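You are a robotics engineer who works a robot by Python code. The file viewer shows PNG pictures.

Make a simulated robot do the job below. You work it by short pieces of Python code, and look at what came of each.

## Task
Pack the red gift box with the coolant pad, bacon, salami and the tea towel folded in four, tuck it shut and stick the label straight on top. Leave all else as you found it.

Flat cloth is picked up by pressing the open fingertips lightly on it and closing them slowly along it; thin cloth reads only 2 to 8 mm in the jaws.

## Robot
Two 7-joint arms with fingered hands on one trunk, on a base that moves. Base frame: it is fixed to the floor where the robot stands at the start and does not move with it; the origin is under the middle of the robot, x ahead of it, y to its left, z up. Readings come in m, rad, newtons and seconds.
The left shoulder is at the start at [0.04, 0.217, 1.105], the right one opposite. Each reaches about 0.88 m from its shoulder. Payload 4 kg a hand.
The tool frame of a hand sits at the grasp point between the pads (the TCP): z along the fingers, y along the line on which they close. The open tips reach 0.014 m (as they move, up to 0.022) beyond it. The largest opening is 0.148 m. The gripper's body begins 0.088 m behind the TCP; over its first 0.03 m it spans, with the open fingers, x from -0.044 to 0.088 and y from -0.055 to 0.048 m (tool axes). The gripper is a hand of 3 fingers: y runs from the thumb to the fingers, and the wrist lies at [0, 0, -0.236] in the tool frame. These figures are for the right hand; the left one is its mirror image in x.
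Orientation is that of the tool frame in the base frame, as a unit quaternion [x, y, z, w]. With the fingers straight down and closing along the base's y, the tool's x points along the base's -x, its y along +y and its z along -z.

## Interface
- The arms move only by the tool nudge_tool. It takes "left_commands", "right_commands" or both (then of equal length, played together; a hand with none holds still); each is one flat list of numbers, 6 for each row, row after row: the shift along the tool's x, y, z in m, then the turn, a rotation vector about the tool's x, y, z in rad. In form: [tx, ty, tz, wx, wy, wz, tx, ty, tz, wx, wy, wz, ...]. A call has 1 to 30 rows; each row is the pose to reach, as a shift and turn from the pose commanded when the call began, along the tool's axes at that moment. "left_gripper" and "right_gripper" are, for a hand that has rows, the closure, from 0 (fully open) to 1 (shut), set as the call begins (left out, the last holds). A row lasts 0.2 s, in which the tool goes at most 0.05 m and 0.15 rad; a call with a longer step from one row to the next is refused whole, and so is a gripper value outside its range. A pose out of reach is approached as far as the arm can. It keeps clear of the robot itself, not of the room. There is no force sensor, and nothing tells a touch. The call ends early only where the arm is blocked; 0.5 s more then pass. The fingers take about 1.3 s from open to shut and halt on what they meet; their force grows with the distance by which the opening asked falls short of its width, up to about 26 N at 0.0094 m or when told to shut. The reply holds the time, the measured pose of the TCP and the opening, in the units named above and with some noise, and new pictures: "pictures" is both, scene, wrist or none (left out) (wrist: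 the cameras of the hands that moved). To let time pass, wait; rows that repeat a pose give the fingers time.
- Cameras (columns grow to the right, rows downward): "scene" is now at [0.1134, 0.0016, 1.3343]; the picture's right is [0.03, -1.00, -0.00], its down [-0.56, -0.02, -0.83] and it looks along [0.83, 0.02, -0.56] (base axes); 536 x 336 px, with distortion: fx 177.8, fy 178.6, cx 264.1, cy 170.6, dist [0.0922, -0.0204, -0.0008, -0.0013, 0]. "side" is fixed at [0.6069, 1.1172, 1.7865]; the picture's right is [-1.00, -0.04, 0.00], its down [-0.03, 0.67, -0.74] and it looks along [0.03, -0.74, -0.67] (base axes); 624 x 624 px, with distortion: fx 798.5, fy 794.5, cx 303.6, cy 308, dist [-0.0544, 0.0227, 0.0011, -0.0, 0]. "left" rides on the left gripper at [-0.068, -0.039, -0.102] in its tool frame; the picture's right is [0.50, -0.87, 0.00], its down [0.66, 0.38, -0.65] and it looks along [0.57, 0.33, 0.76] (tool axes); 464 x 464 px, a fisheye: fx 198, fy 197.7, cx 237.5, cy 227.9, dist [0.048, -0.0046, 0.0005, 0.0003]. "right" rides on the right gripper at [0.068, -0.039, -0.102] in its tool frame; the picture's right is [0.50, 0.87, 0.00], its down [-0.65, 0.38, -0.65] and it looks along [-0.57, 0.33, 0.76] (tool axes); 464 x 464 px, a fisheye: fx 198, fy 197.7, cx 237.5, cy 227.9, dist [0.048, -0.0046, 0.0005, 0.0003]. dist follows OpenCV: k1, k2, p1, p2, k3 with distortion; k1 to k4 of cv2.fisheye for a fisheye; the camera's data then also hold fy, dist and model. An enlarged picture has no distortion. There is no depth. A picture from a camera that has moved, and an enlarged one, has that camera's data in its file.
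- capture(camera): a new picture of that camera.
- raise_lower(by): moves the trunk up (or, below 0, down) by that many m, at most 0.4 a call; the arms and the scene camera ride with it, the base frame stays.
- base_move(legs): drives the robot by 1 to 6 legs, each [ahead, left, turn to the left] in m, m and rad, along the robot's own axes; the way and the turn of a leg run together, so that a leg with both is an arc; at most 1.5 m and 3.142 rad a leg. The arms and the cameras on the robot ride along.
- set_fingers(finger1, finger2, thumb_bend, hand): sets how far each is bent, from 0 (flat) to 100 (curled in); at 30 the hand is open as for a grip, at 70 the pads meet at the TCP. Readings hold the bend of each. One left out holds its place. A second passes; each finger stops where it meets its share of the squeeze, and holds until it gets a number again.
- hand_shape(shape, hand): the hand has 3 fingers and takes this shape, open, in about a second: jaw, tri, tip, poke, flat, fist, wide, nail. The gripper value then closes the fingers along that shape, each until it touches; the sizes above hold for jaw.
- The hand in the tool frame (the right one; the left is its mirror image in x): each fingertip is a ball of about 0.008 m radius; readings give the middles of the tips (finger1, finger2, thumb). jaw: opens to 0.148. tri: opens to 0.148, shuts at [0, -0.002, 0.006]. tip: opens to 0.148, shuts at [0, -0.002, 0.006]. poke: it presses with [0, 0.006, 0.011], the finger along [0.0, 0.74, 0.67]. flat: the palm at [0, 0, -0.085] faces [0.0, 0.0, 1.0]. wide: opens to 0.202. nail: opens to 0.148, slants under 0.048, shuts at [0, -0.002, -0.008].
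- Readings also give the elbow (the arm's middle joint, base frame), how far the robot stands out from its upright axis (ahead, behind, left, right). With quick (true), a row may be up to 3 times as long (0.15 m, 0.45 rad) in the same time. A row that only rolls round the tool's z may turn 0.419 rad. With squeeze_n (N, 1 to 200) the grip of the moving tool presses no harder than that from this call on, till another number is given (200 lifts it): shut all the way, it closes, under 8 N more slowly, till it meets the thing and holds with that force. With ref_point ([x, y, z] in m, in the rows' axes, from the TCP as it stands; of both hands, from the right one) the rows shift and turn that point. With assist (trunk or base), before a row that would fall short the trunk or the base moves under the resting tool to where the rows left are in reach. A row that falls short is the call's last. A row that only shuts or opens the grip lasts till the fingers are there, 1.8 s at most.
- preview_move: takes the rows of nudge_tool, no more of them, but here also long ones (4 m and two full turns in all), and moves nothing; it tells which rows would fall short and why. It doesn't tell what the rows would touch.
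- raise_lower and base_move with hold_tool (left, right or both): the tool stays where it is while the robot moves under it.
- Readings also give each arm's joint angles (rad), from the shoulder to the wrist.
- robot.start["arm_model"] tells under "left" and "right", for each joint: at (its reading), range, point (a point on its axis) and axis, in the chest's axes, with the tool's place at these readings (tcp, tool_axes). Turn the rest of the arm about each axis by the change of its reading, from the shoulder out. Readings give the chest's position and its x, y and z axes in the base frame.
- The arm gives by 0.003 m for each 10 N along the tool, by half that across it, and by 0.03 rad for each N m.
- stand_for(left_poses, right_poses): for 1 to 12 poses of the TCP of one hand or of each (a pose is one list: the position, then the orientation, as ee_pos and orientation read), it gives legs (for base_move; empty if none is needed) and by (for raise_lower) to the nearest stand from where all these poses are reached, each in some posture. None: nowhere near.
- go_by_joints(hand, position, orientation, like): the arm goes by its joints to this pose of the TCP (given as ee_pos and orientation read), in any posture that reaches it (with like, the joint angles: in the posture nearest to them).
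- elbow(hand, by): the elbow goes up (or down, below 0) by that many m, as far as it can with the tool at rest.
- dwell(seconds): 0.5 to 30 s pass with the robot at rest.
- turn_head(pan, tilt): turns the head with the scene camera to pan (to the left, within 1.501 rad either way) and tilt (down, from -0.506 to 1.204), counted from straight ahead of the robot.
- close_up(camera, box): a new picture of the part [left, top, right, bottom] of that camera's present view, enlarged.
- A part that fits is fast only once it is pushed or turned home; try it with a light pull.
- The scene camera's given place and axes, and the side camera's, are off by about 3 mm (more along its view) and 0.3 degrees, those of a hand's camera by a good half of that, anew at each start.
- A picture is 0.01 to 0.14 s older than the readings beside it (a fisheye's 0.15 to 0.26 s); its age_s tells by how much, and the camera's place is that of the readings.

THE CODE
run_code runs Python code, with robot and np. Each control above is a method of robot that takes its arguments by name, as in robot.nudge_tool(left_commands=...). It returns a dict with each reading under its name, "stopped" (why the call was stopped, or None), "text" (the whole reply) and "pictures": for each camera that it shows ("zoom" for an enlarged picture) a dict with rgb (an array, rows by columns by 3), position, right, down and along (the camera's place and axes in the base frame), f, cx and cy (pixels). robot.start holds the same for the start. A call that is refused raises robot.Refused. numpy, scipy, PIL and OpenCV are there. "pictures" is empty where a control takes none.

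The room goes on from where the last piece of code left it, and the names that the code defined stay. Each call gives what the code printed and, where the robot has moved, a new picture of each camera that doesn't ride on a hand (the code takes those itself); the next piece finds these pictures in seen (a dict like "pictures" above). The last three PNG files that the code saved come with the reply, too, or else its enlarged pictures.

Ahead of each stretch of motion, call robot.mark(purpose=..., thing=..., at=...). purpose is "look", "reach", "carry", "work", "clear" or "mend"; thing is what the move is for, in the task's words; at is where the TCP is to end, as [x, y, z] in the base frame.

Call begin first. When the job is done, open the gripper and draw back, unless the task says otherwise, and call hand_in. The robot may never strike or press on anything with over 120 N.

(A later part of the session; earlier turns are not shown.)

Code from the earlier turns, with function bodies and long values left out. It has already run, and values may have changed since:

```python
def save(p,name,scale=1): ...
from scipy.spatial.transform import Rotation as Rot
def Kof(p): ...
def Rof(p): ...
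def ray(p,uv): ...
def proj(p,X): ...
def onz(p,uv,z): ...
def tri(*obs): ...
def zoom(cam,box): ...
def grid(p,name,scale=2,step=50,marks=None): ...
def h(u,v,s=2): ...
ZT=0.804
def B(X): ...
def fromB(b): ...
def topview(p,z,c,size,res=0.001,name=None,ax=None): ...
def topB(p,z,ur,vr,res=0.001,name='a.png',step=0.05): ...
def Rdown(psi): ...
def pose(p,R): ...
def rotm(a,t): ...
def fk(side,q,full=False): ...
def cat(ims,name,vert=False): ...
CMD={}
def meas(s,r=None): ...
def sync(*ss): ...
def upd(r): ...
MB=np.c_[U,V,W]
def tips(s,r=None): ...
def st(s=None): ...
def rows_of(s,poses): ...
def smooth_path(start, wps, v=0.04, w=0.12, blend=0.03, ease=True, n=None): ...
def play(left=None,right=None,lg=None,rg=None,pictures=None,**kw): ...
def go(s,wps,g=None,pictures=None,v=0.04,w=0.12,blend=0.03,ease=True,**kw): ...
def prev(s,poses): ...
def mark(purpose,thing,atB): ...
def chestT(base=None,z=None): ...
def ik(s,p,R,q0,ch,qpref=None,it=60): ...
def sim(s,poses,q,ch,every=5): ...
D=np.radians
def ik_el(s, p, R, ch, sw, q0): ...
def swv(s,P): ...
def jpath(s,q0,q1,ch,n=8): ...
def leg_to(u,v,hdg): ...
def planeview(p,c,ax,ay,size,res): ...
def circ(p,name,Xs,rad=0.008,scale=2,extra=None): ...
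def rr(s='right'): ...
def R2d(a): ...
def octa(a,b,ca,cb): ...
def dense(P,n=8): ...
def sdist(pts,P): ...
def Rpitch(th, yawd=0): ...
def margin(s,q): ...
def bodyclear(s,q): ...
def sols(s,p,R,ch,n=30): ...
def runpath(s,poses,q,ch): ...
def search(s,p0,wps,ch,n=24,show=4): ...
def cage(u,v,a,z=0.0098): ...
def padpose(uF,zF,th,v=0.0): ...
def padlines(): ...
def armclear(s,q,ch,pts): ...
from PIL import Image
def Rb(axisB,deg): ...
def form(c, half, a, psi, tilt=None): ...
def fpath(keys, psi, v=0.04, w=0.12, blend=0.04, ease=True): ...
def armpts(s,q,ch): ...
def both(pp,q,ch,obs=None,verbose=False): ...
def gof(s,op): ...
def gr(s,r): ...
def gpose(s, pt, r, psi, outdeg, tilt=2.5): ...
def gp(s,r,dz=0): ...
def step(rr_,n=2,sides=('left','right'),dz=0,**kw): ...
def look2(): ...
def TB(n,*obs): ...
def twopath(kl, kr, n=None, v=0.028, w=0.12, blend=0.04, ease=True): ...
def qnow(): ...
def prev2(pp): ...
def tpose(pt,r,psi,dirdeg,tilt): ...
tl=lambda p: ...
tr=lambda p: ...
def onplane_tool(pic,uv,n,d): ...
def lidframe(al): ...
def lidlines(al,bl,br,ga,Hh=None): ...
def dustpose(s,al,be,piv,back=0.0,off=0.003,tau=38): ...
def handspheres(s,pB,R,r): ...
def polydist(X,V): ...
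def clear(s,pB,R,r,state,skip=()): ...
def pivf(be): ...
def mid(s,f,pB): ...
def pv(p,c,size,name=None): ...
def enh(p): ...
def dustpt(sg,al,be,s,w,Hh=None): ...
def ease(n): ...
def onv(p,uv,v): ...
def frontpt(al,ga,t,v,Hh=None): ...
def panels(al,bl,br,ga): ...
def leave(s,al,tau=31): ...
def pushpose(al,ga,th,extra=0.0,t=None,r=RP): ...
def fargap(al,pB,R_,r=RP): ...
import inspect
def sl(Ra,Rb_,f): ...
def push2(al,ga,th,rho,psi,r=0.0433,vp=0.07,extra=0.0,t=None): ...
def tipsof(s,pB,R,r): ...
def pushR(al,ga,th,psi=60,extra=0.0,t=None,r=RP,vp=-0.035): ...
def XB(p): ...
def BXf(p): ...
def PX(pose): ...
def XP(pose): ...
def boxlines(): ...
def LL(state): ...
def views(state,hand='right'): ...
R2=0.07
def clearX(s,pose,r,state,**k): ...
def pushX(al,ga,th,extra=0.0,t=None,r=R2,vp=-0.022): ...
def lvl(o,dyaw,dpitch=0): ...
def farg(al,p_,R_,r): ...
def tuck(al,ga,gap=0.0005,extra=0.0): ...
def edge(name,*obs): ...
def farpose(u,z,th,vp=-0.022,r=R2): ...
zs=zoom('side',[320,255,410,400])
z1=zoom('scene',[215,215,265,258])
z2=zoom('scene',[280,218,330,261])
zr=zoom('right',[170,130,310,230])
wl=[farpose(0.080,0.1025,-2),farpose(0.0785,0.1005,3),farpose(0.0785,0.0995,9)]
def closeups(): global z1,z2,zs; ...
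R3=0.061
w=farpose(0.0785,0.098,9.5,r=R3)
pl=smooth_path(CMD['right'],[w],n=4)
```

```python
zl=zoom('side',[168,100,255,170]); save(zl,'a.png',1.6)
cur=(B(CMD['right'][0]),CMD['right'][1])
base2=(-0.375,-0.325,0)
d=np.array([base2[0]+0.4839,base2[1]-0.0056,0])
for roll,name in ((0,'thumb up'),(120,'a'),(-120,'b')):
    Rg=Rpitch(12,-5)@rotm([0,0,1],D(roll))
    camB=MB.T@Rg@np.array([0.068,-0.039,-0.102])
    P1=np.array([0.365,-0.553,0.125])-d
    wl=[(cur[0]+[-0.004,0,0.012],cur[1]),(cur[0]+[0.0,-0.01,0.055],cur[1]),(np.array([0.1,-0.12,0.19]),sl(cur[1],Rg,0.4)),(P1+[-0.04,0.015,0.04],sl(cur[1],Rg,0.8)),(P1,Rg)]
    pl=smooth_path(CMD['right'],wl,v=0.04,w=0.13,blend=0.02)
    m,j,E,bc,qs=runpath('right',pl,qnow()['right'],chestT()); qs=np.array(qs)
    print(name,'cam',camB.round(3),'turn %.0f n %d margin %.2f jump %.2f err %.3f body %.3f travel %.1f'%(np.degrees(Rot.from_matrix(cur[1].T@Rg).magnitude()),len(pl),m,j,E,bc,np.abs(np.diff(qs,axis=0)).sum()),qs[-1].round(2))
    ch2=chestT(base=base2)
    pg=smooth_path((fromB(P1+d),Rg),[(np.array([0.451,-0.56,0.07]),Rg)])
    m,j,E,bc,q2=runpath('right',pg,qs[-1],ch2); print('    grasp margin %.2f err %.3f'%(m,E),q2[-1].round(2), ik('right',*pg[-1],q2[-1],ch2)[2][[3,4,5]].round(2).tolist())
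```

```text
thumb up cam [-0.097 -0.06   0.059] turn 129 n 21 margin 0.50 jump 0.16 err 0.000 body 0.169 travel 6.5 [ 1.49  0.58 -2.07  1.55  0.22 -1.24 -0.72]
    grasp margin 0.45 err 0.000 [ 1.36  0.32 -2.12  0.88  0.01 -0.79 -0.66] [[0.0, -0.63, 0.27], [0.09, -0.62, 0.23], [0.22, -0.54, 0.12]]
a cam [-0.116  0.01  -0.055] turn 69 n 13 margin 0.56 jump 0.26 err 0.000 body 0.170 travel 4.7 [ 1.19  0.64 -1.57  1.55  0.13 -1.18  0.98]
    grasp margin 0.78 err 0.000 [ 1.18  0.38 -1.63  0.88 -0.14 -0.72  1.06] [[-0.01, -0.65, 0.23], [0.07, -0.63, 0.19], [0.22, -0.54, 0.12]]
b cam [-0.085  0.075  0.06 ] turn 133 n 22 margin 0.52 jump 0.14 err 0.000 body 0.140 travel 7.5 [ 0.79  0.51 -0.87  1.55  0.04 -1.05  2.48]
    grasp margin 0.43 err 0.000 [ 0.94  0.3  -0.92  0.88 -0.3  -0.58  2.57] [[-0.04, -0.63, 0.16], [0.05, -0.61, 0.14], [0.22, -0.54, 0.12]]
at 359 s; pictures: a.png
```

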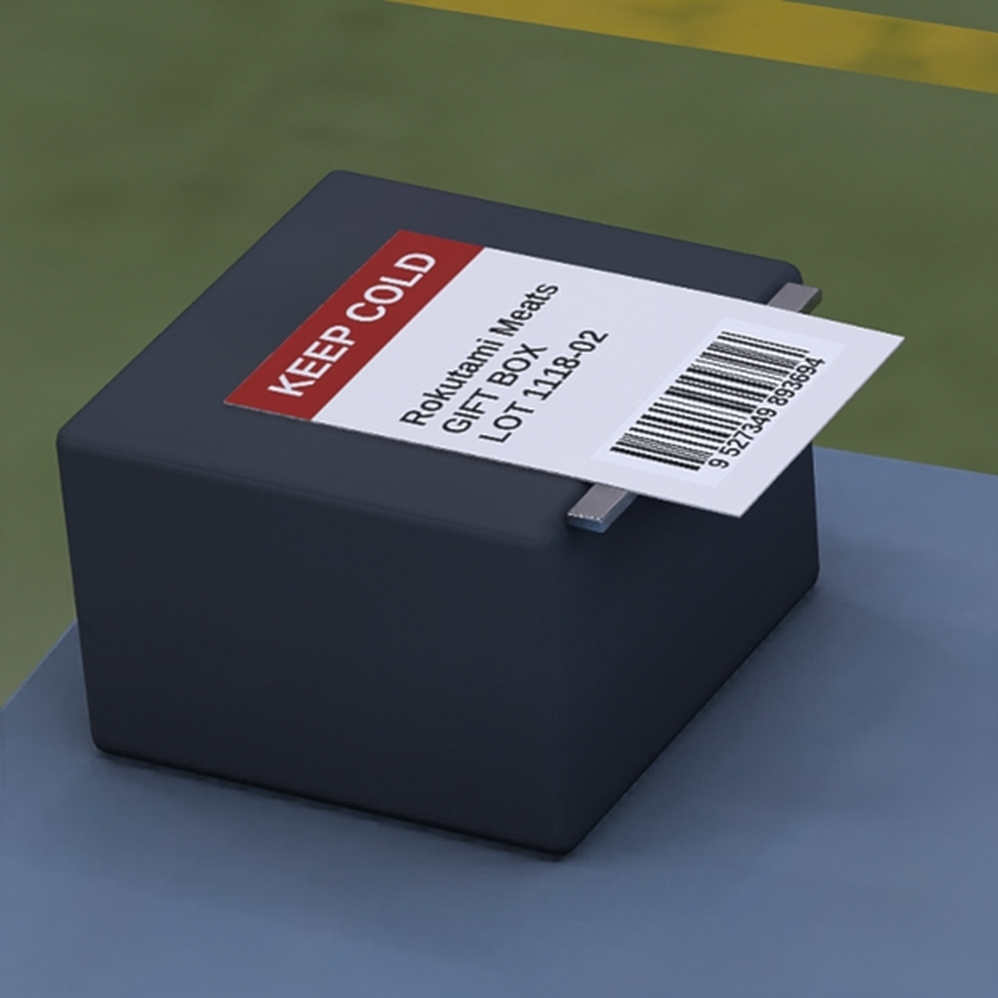

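```python
Rg=Rpitch(12,-5)
wl=[(cur[0]+[-0.006,0,0.006],cur[1]),(cur[0]+[-0.006,-0.003,0.03],cur[1]),(cur[0]+[0.015,-0.03,0.07],sl(cur[1],Rg,0.08))]
pl=smooth_path(CMD['right'],wl,n=5,blend=0.004)
for x in pl: print(tipsof('right',*XP((B(x[0]),x[1])),0.057).round(3).tolist())
mark('clear','lid of the red gift box',wl[-1][0])
r=play(right=pl)
st('right')
closeups()
```

```text
[[-0.016, 0.027, 0.091], [0.069, -0.022, 0.105], [-0.016, -0.072, 0.091]]
[[-0.016, 0.024, 0.112], [0.069, -0.025, 0.126], [-0.015, -0.075, 0.112]]
[[-0.008, 0.009, 0.129], [0.079, -0.034, 0.147], [-0.002, -0.089, 0.134]]
[[-0.002, -0.002, 0.14], [0.086, -0.041, 0.163], [0.008, -0.1, 0.151]]
[[0.001, -0.008, 0.146], [0.09, -0.044, 0.17], [0.013, -0.105, 0.158]]
right tcpB [ 0.0312 -0.0537  0.1632] err [-0.0015 -0.0009 -0.0006] rot [ 0.002   0.0002 -0.0004] w 0.1053 wide [42.0, 42.0, 42.0] q [1.728, 0.33, -1.667, 1.775, 2.084, -1.908, 0.906] elb [-0.0925 -0.3004  0.4148]
   tips [[-0.0016, -0.0055, 0.1444], [0.0907, -0.0479, 0.1696], [0.0074, -0.1098, 0.157]]
t 360.5 base [-0.4839  0.0056] -0.1 chest z 1.1614 stopped None
at 360 s; pictures: scene, side, a.png, c.png, b.png
```

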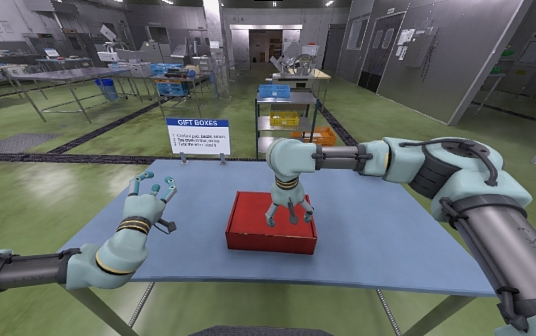

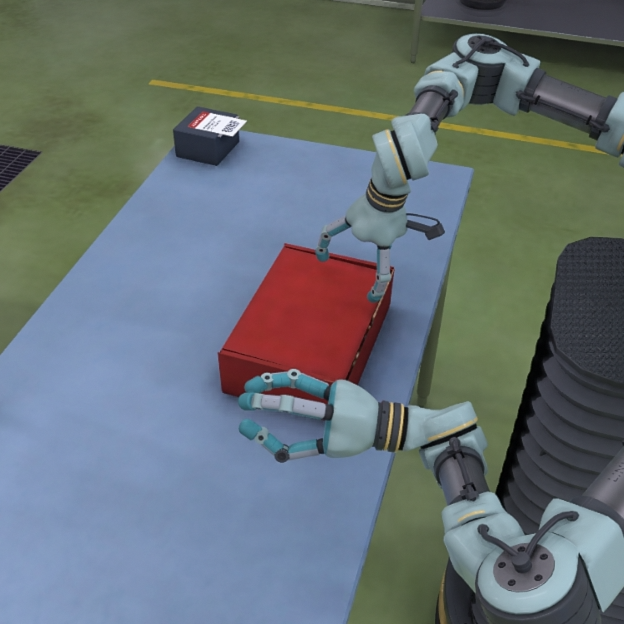

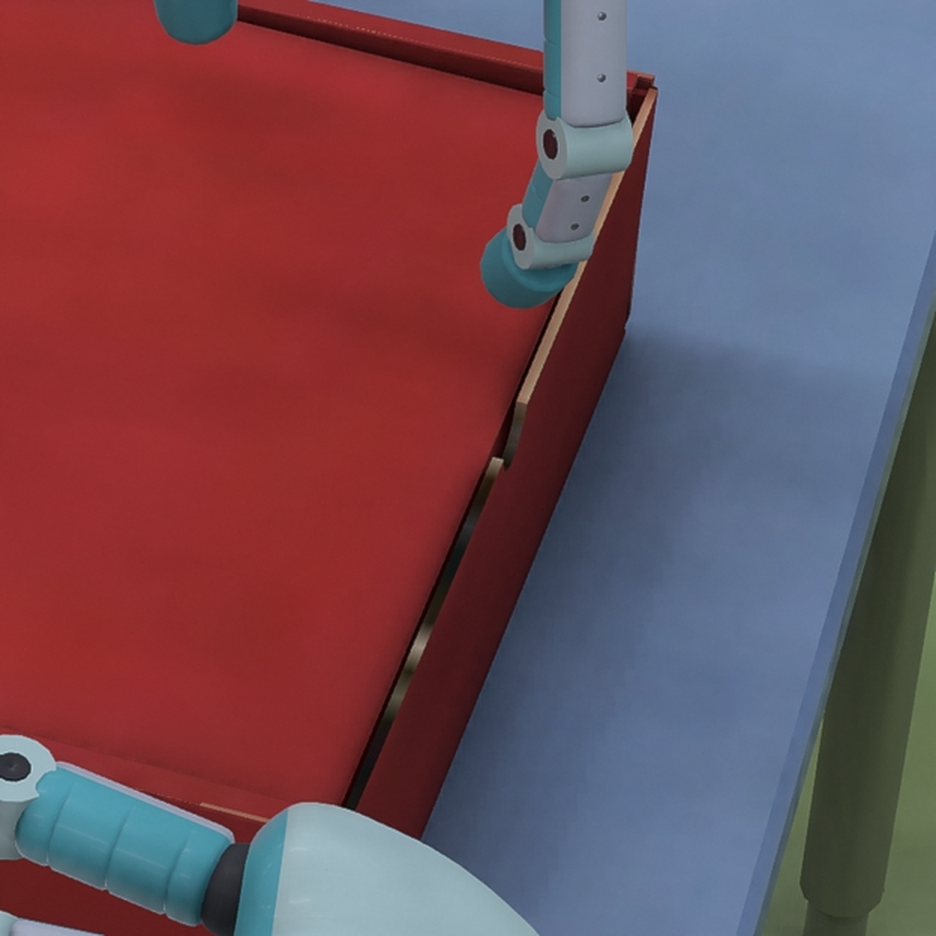

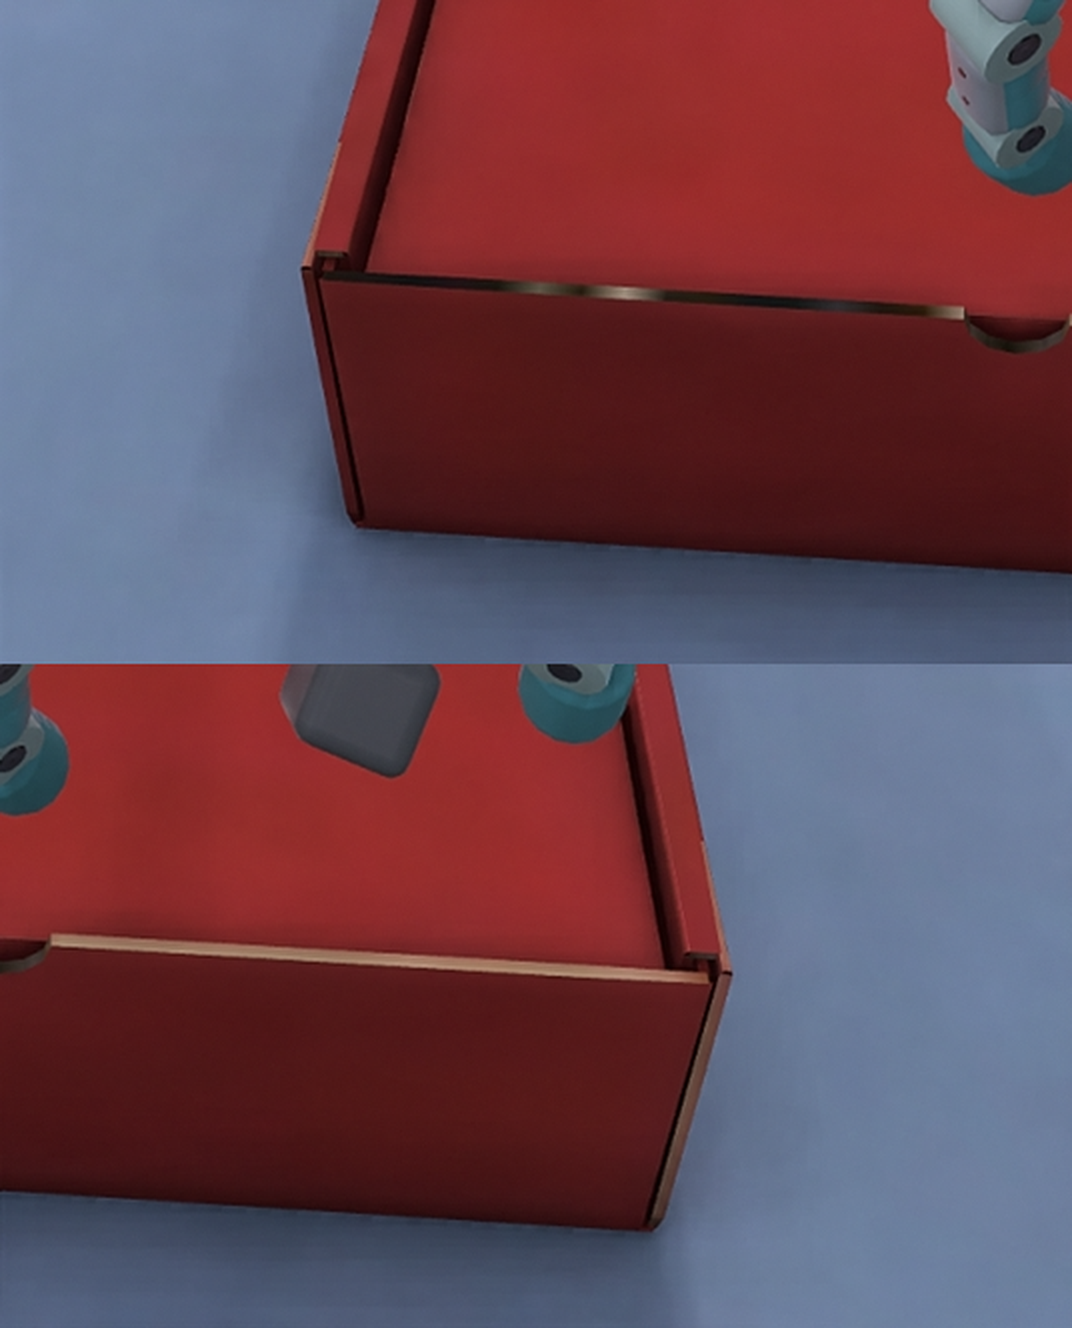

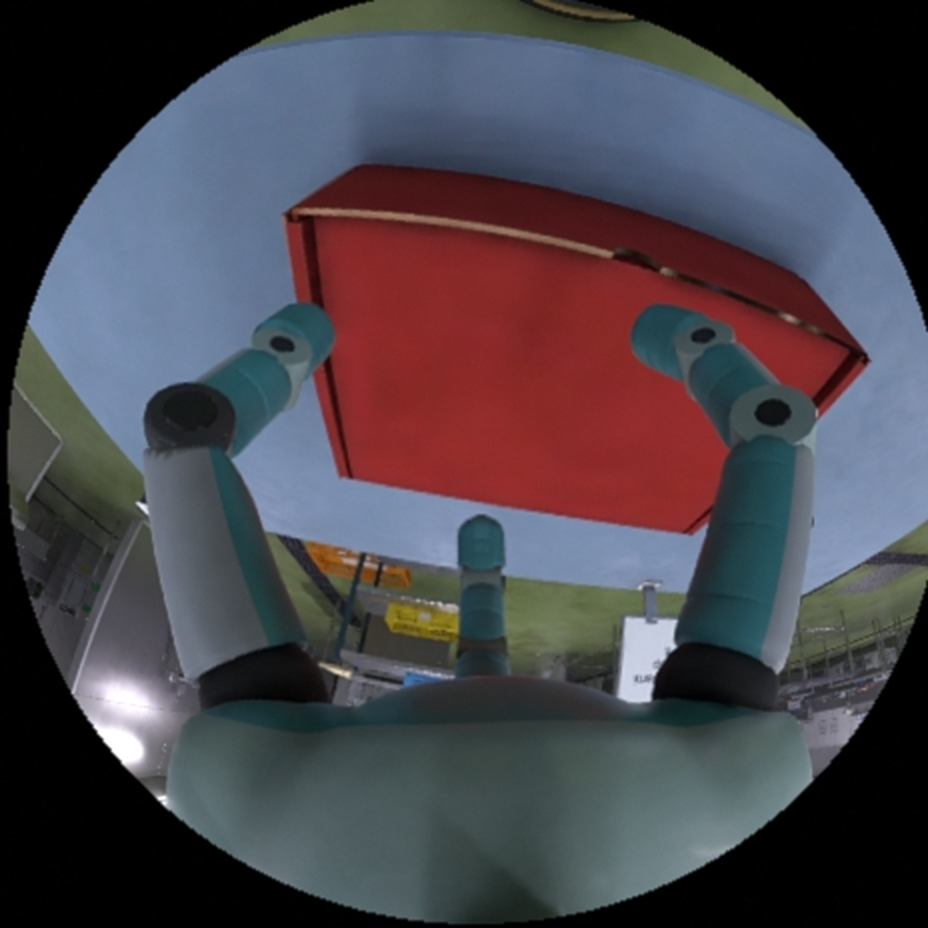

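```python
def boxgap(s,pB,R_,r):
    X,ra,nm=handspheres(s,*XP((pB,R_)),r); lo=np.array([-0.005,-0.149,-1]);hi=np.array([0.203,0.149,0.095])
    d=np.linalg.norm(np.maximum(np.maximum(lo-X,X-hi),0),axis=1)-ra; i=np.argmin(d); return round(float(d[i]),3),nm[i],round(float((X[:,2]-ra).min()),3)
base2=(-0.395,-0.30,0); d=np.array([base2[0]+0.4839,base2[1]-0.0056,0])
cur=(B(CMD['right'][0]),CMD['right'][1])
P1=np.array([0.365,-0.553,0.125])-d
wl=[(np.array([0.12,-0.14,0.19]),sl(cur[1],Rg,0.4)),(P1+[-0.05,0.02,0.04],sl(cur[1],Rg,0.8)),(P1,Rg)]
pl=smooth_path(CMD['right'],wl,v=0.04,w=0.135,blend=0.03)
print(len(pl),[boxgap('right',B(x[0]),x[1],0.04) for x in pl])
m,j,E,bc,qs=runpath('right',pl,qnow()['right'],chestT()); print(m,j,E,bc,qs[-1].round(2)); prev('right',pl)
print('left over box',min(boxgap('left',B(CMD['left'][0])+d*f,CMD['left'][1],0.026) for f in np.linspace(0,1,11)))
pg=smooth_path((fromB(P1+d),Rg),[(np.array([0.455,-0.56,0.07]),Rg)])
m,j,E,bc,q2=runpath('right',pg,qs[-1],chestT(base=base2)); print(m,E,q2[-1].round(2))
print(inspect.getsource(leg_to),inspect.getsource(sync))
```

```text
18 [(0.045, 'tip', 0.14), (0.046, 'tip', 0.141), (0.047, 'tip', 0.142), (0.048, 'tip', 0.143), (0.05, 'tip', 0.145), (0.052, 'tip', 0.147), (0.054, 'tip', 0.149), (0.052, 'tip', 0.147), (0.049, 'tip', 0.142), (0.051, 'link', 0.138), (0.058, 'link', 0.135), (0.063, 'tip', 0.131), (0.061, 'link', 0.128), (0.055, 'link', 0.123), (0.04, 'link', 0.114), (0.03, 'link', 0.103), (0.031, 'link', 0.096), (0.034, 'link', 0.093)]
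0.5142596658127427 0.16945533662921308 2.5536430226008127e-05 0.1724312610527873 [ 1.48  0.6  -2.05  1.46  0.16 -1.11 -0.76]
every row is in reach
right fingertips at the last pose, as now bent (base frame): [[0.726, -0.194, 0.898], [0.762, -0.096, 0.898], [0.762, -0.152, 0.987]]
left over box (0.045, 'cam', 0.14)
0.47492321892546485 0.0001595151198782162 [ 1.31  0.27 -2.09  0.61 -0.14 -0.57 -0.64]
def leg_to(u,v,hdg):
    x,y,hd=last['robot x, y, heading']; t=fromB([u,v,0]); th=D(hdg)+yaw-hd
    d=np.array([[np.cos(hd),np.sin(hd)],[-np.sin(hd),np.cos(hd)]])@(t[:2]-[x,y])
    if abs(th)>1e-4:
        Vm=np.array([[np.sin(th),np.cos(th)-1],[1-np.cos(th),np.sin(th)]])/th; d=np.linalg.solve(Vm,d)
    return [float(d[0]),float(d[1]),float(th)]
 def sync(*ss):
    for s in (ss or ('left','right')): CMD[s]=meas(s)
at 360 s; pictures: scene, side
```

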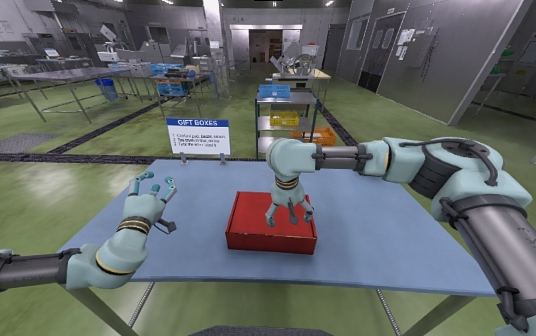

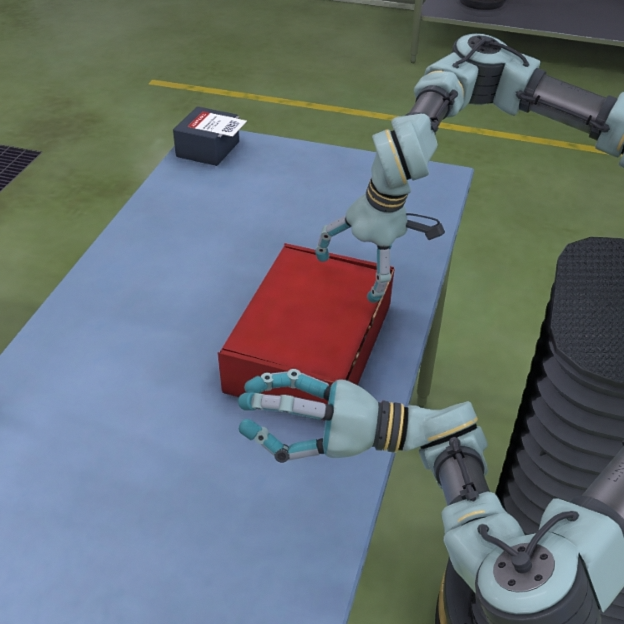

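```python
base2=(-0.38,-0.30,0); d=np.array([base2[0]+0.4839,base2[1]-0.0056,0])
P1=np.array([0.368,-0.553,0.125])-d
wl=[(np.array([0.12,-0.14,0.19]),sl(cur[1],Rg,0.4)),(P1+[-0.045,0.015,0.04],sl(cur[1],Rg,0.8)),(P1,Rg)]
pl=smooth_path(CMD['right'],wl,v=0.04,w=0.135,blend=0.03)
print(min(boxgap('right',B(x[0]),x[1],0.03) for x in pl))
mark('reach','label',P1+d)
r=play(right=pl,rg=gr('right',0.026))
st('right')
if not r['stopped'] and np.linalg.norm(meas('right')[0]-CMD['right'][0])<0.006:
    r=upd(robot.base_move(legs=[leg_to(*base2)])); sync(); print(r['text'][:200]); st()
zl=zoom('side',[165,95,295,200]); save(zl,'a.png',1.6)
pr=robot.capture(camera='right')['pictures']['right']; save(pr,'b.png',2)
```

```text
(0.031, 'link', 0.098)
right tcpB [ 0.2624 -0.2465  0.124 ] err [-0.0017  0.0009 -0.001 ] rot [ 0.003   0.0007 -0.0004] w 0.0362 wide [61.0, 61.0, 60.0] q [1.492, 0.627, -2.049, 1.545, 0.18, -1.189, -0.752] elb [-0.1334 -0.4019  0.3154]
   tips [[0.2635, -0.269, 0.1103], [0.2676, -0.225, 0.1106], [0.2737, -0.2474, 0.1486]]
t 365.3 base [-0.4839  0.0056] -0.1 chest z 1.1589 stopped None
t: 368.2
left_ee_pos: [0.7186, 0.1611, 1.0476]
left_orientation: [0.599, 0.32, 0.615, 0.4]
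left_width: 0.0358
left_shape: jaw
left_bend: [60.0, 60.0, 60.0]
left_fingertips: [[-0.0216, 0.0132, 0.0061],
left tcpB [0.1711 0.0425 0.2436] err [0. 0. 0.] rot [0. 0. 0.] w 0.0358 jaw [60.0, 60.0, 60.0] q [1.408, 1.176, -1.901, 2.349, 0.017, -1.738, 1.904] elb [-0.1749  0.239   0.3187]
   tips [[0.1813, 0.0186, 0.2452], [0.1734, 0.0567, 0.2668], [0.1761, 0.0564, 0.2214]]
right tcpB [ 0.3662 -0.5524  0.1256] err [0. 0. 0.] rot [0. 0. 0.] w 0.0362 wide [61.0, 61.0, 60.0] q [1.492, 0.627, -2.049, 1.546, 0.18, -1.189, -0.752] elb [-0.034  -0.7097  0.3164]
   tips [[0.3673, -0.5749, 0.1119], [0.3715, -0.5309, 0.1122], [0.3775, -0.5532, 0.1502]]
t 368.2 base [-0.3785 -0.3018] -0.1 chest z 1.1591 stopped None
at 368 s; pictures: scene, side, a.png, b.png
```

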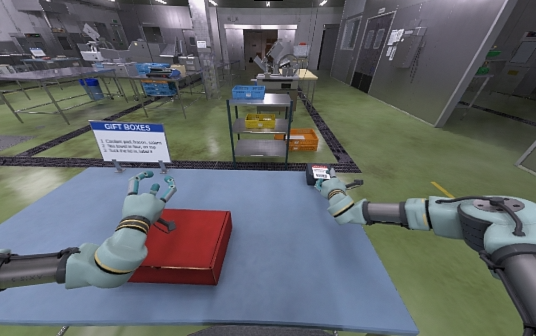

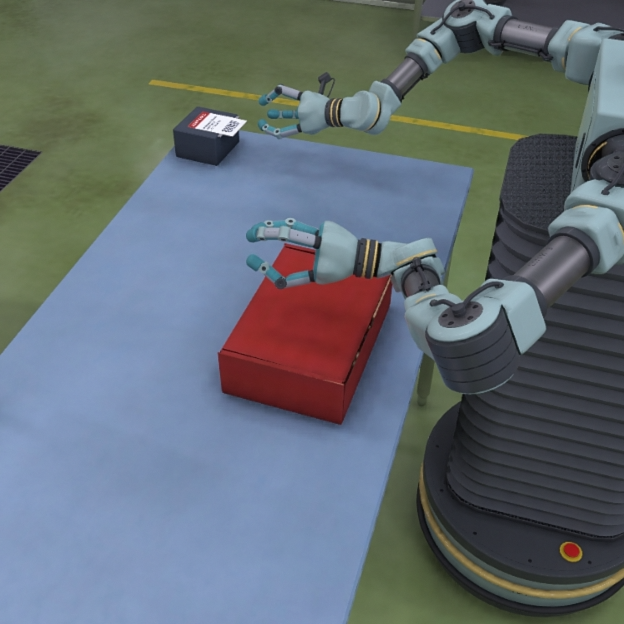

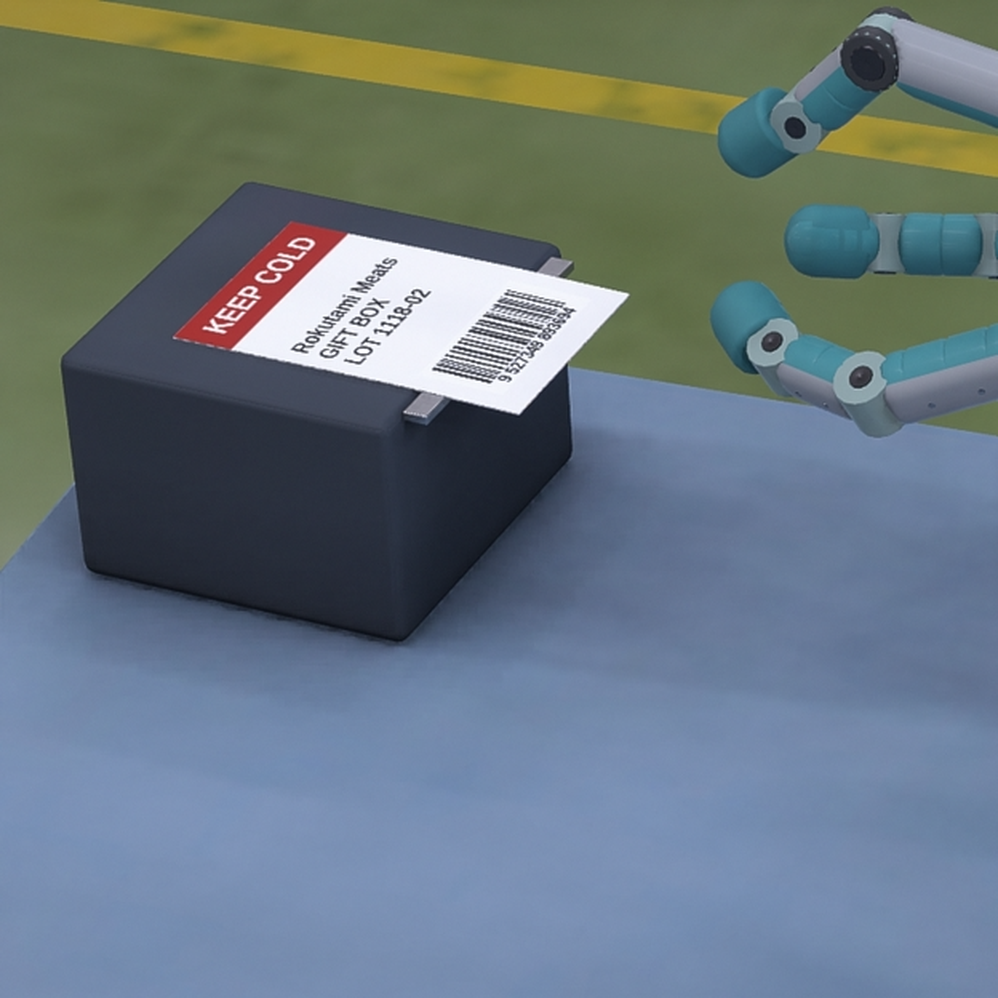

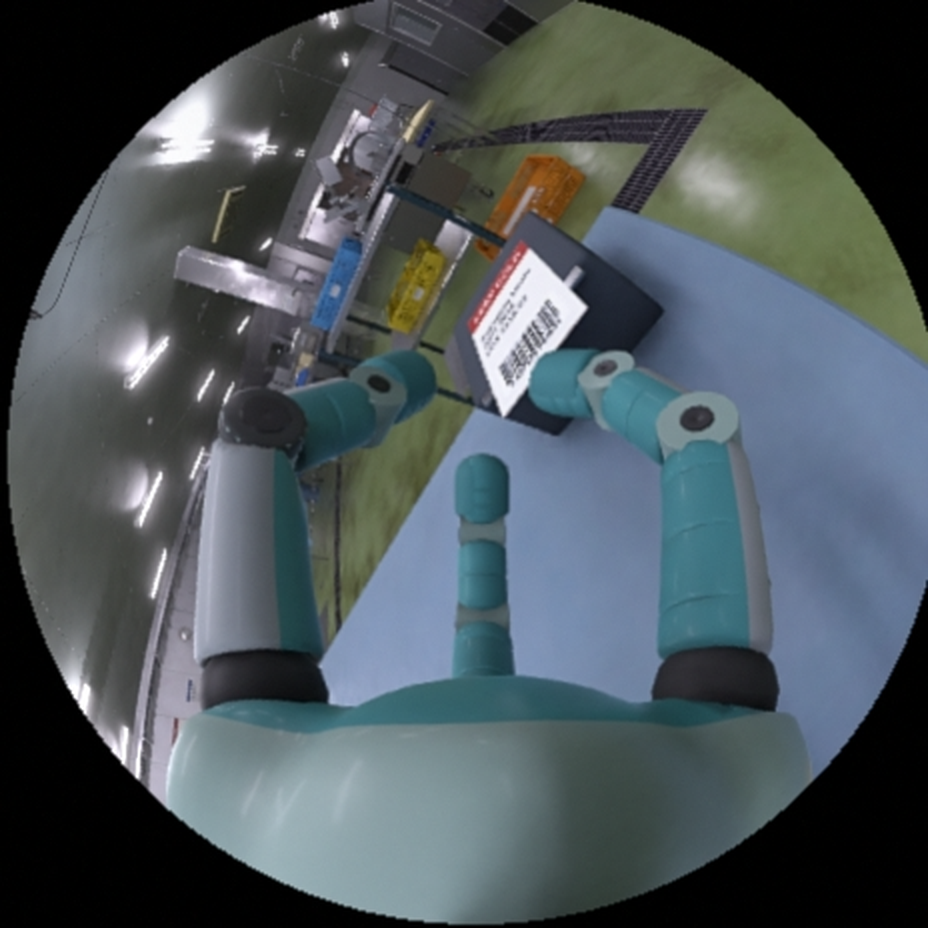

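```python
zr=zoom('right',[215,110,315,220]); save(zr,'b.png',2)
zb=zoom('side',[210,235,405,430]); save(zb,'c.png',2)
zl=zoom('side',[180,80,300,145]); circ(zl,'a.png',[fromB(t_) for t_ in tips('right')],rad=0.0095,scale=2)
```

```text
at 368 s; pictures: b.png, c.png, a.png
```

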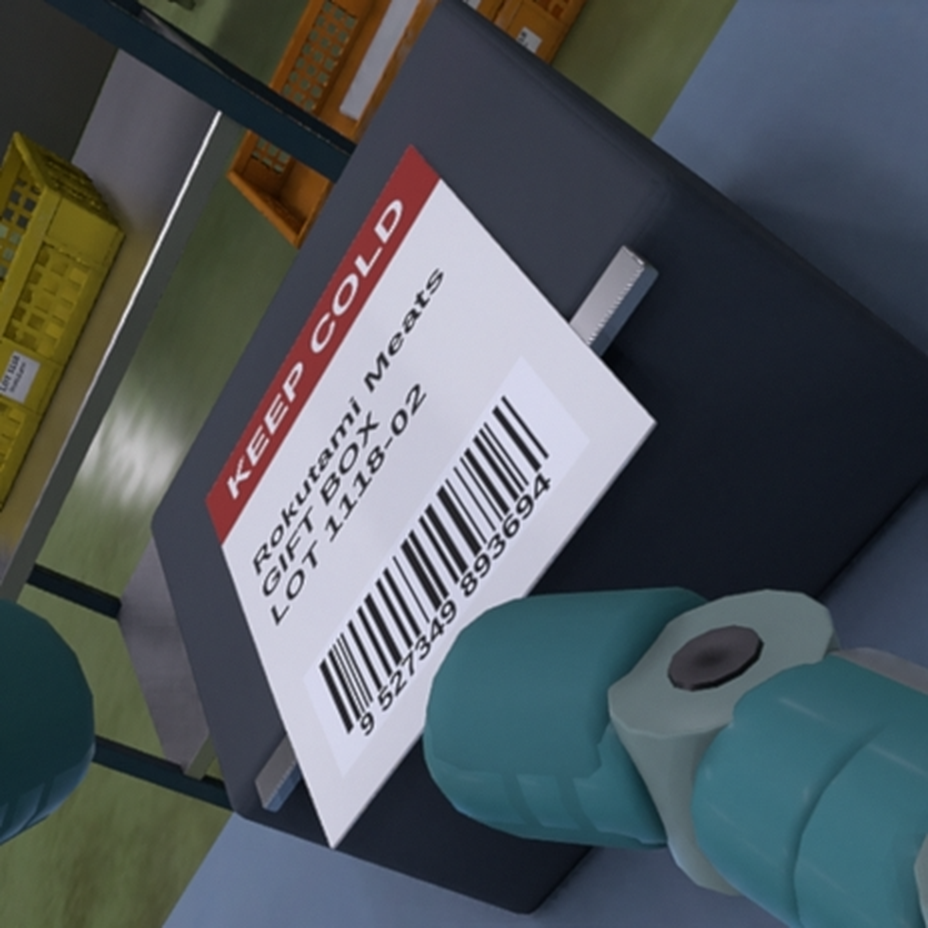

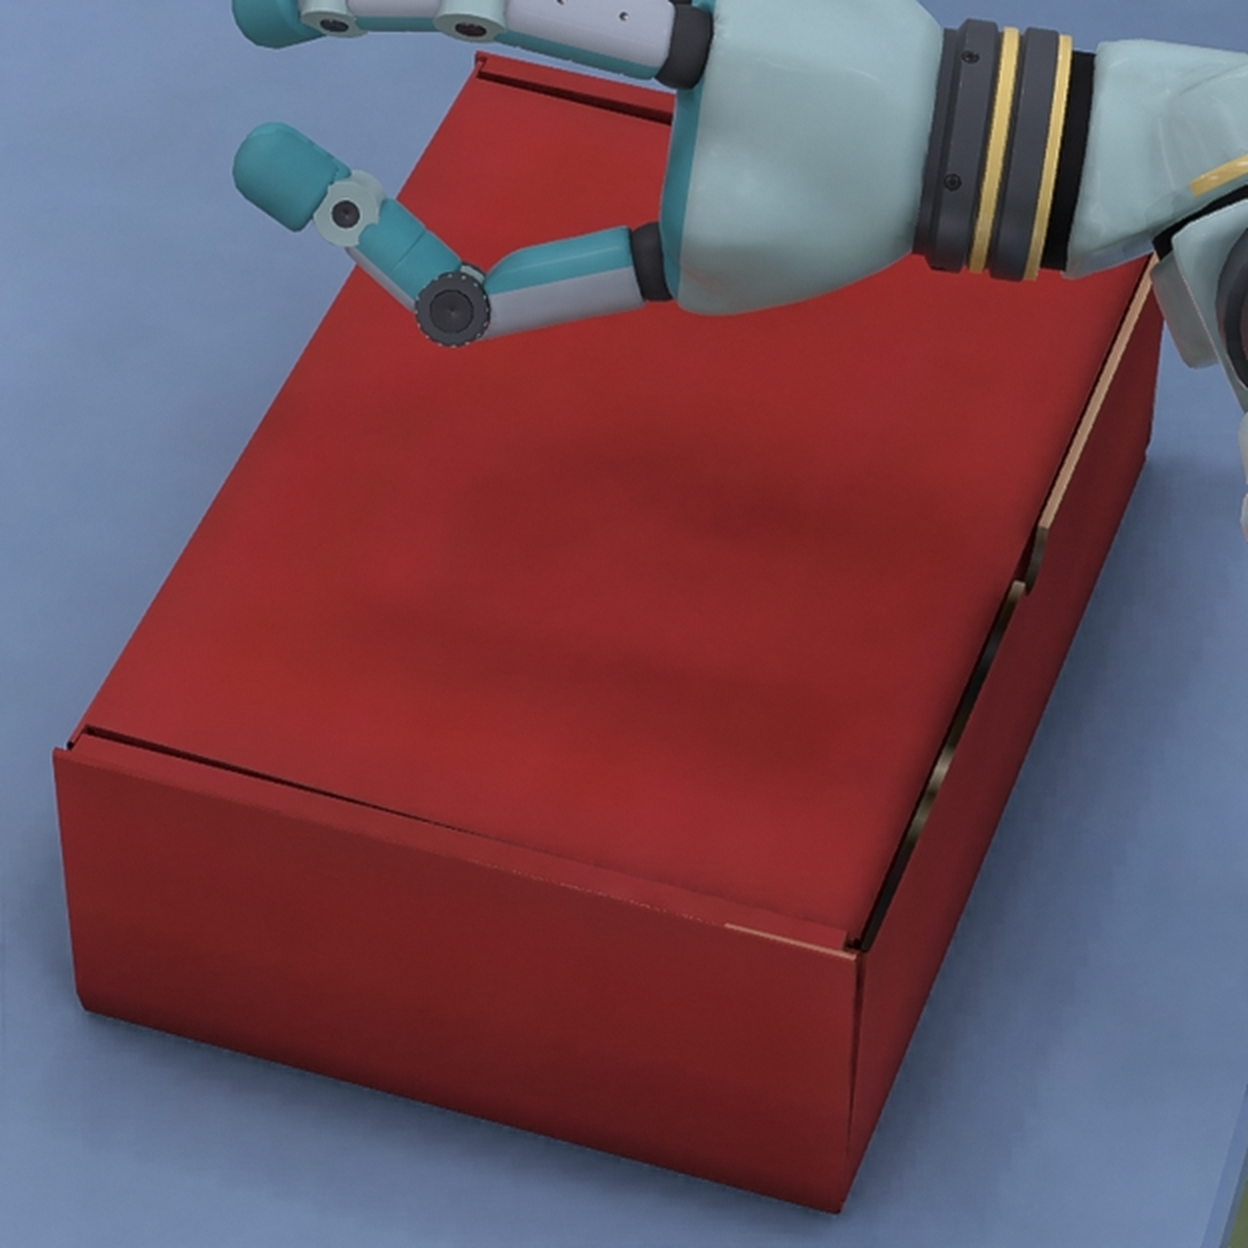

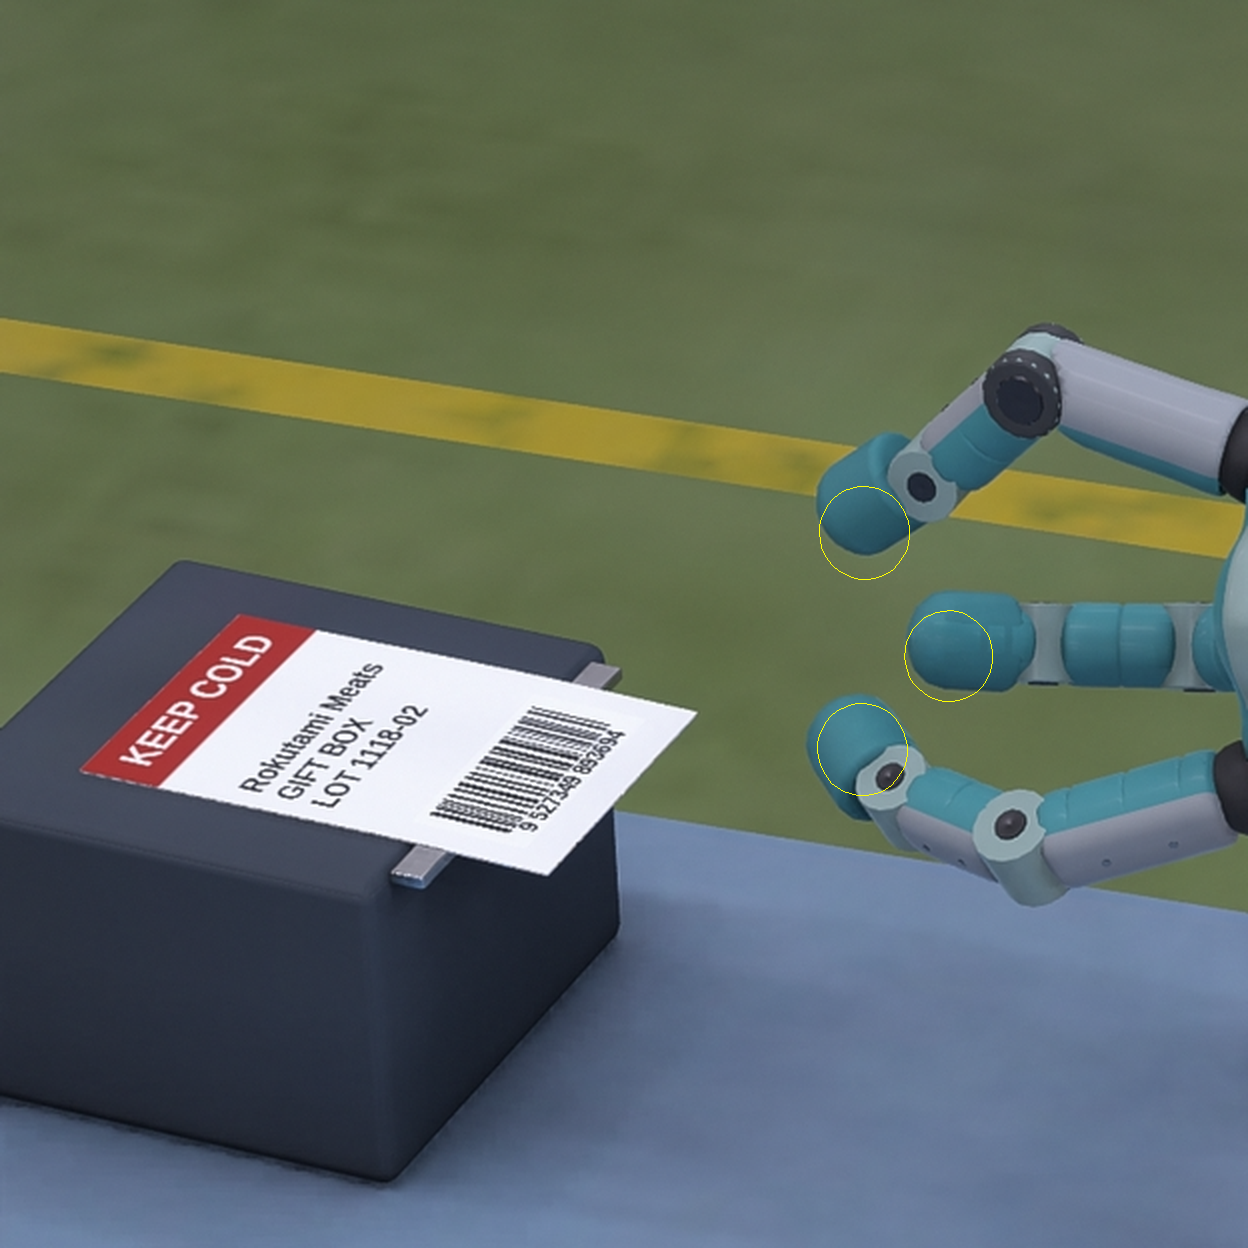

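```python
LC={}
for n,a,b in (('FR',(412,146),(240,614)),('FL',(206,499),(80,771)),('NL',(332,847),(549,875)),('NR',(657,421),(697,713)),('barR',(645,262),(621,672)),('barL',(268,797),(421,878))):
    TB(n+' raw',(zr,h(*a)),(zl,h(*b))); LC[n]=TB(n,(zr,h(*a)),(zl,h(b[0]-2,b[1]+16)))
ax=(LC['FR']+LC['FL']-LC['NR']-LC['NL'])/2; ac=(LC['FL']+LC['NL']-LC['FR']-LC['NR'])/2
print(ax,np.linalg.norm(ax),np.degrees(np.arctan2(ax[1],ax[0])),ac,np.linalg.norm(ac),np.degrees(np.arctan2(-ac[0],ac[1])))
NE=(LC['NL']+LC['NR'])/2; print('near edge',NE,'bar',(LC['barL']+LC['barR'])/2, ((LC['barL']+LC['barR'])/2-NE)@ax/np.linalg.norm(ax))
# box corners (side camera)
for n,uv,z in (('RLb',(84,1010),0),('FLb',(838,1214),0),('FRb',(1146,460),0),('RLt',(53,749),0.0935),('FLt',(857,955),0.0935),('RRt',(477,52),0.0935)):
    print(n,B(onz(zb,h(*uv),ZT+z)).round(4),BXf(B(onz(zb,h(*uv),ZT+z))).round(4))
```

```text
FR raw [ 0.5494 -0.6099  0.0714] [0.0033, 0.0033]
FR [ 0.5503 -0.6093  0.0694] [0.0017, 0.0017]
FL raw [ 0.5554 -0.5338  0.0717] [0.003, 0.003]
FL [ 0.5562 -0.5329  0.0698] [0.0014, 0.0014]
NL raw [ 0.4407 -0.5243  0.0713] [0.0029, 0.0029]
NL [ 0.4416 -0.5231  0.0691] [0.0016, 0.0016]
NR raw [ 0.4349 -0.6002  0.0709] [0.0031, 0.0031]
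NR [ 0.436  -0.5997  0.0684] [0.0017, 0.0017]
barR raw [ 0.4587 -0.6141  0.0703] [0.0026, 0.0026]
barR [ 0.4599 -0.6137  0.0679] [0.0011, 0.0011]
barL raw [ 0.4672 -0.5157  0.0706] [0.0029, 0.0029]
barL [ 0.4681 -0.5146  0.0685] [0.0015, 0.0015]
[ 0.1145 -0.0097  0.0008] 0.11486786233646817 -4.844799465683571 [0.0058 0.0765 0.0006] 0.07671547871259596 -4.312036805757439
near edge [ 0.4388 -0.5614  0.0688] bar [ 0.464  -0.5642  0.0682] 0.02529772654404261
RLb [0.2073 0.1398 0.    ] [0.2019 0.1463 0.    ]
FLb [0.0037 0.1469 0.    ] [-0.0018  0.1472  0.    ]
FRb [-0.0072 -0.1494 -0.    ] [-0.0037 -0.1493 -0.    ]
RLt [0.2093 0.1382 0.0935] [0.2039 0.1448 0.0935]
FLt [0.0026 0.1452 0.0935] [-0.0029  0.1454  0.0935]
RRt [ 0.1984 -0.1598  0.0935] [ 0.2021 -0.1534  0.0935]
at 368 s; pictures: none, as the robot has not moved
```

```python
LY=-4.6; fl=np.array([np.cos(D(LY)),np.sin(D(LY)),0])
Rg=Rpitch(10,LY); Rl=MB.T@Rg
PC=NE+0.0118*fl; PC[2]=0.0692
G=PC-Rl@np.array([0,-0.0027,0.006]); print(G)
wl=[(G-0.04*fl+[0,0,0.004],Rg),(G-0.02*fl+[0,0,-0.002],Rg),(G+[0,0,-0.002],Rg)]
pl=smooth_path(CMD['right'],wl,n=8,blend=0.012)
for x in pl: print(tipsof('right',B(x[0]),x[1],0.034).round(3).tolist())
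prev('right',pl)
mark('reach','label',G)
r=play(right=pl,rg=gr('right',0.034),squeeze_n=7)
st('right')
zr=zoom('right',[170,130,330,290]); save(zr,'b.png',2)
zl=zoom('side',[190,90,290,160]); circ(zl,'a.png',[fromB(t_) for t_ in tips('right')],rad=0.0095,scale=2)
```

```text
[ 0.4442 -0.5618  0.0676]
[[0.369, -0.583, 0.103], [0.375, -0.524, 0.103], [0.382, -0.554, 0.153]]
[[0.377, -0.584, 0.092], [0.382, -0.525, 0.092], [0.39, -0.555, 0.142]]
[[0.387, -0.585, 0.078], [0.392, -0.527, 0.078], [0.399, -0.557, 0.128]]
[[0.397, -0.587, 0.064], [0.402, -0.528, 0.064], [0.409, -0.558, 0.114]]
[[0.41, -0.589, 0.053], [0.414, -0.53, 0.053], [0.421, -0.56, 0.103]]
[[0.426, -0.59, 0.048], [0.431, -0.531, 0.048], [0.437, -0.561, 0.099]]
[[0.439, -0.591, 0.048], [0.443, -0.532, 0.048], [0.45, -0.562, 0.098]]
[[0.445, -0.591, 0.048], [0.45, -0.533, 0.048], [0.456, -0.563, 0.098]]
every row is in reach
right fingertips at the last pose, as now bent (base frame): [[0.824, -0.516, 0.854], [0.838, -0.475, 0.854], [0.837, -0.498, 0.893]]
right tcpB [ 0.4444 -0.5633  0.0644] err [ 0.0002 -0.0014 -0.0012] rot [-0.0031  0.005  -0.0005] w 0.0517 wide [56.0, 56.0, 56.0] q [1.332, 0.407, -2.053, 0.935, -0.112, -0.817, -0.62] elb [-0.0078 -0.637   0.2616]
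   tips [[0.4457, -0.5926, 0.0466], [0.4509, -0.535, 0.0468], [0.4568, -0.5644, 0.0963]]
t 370.2 base [-0.3785 -0.3017] -0.1 chest z 1.1591 stopped None
at 370 s; pictures: scene, side, b.png, a.png
```

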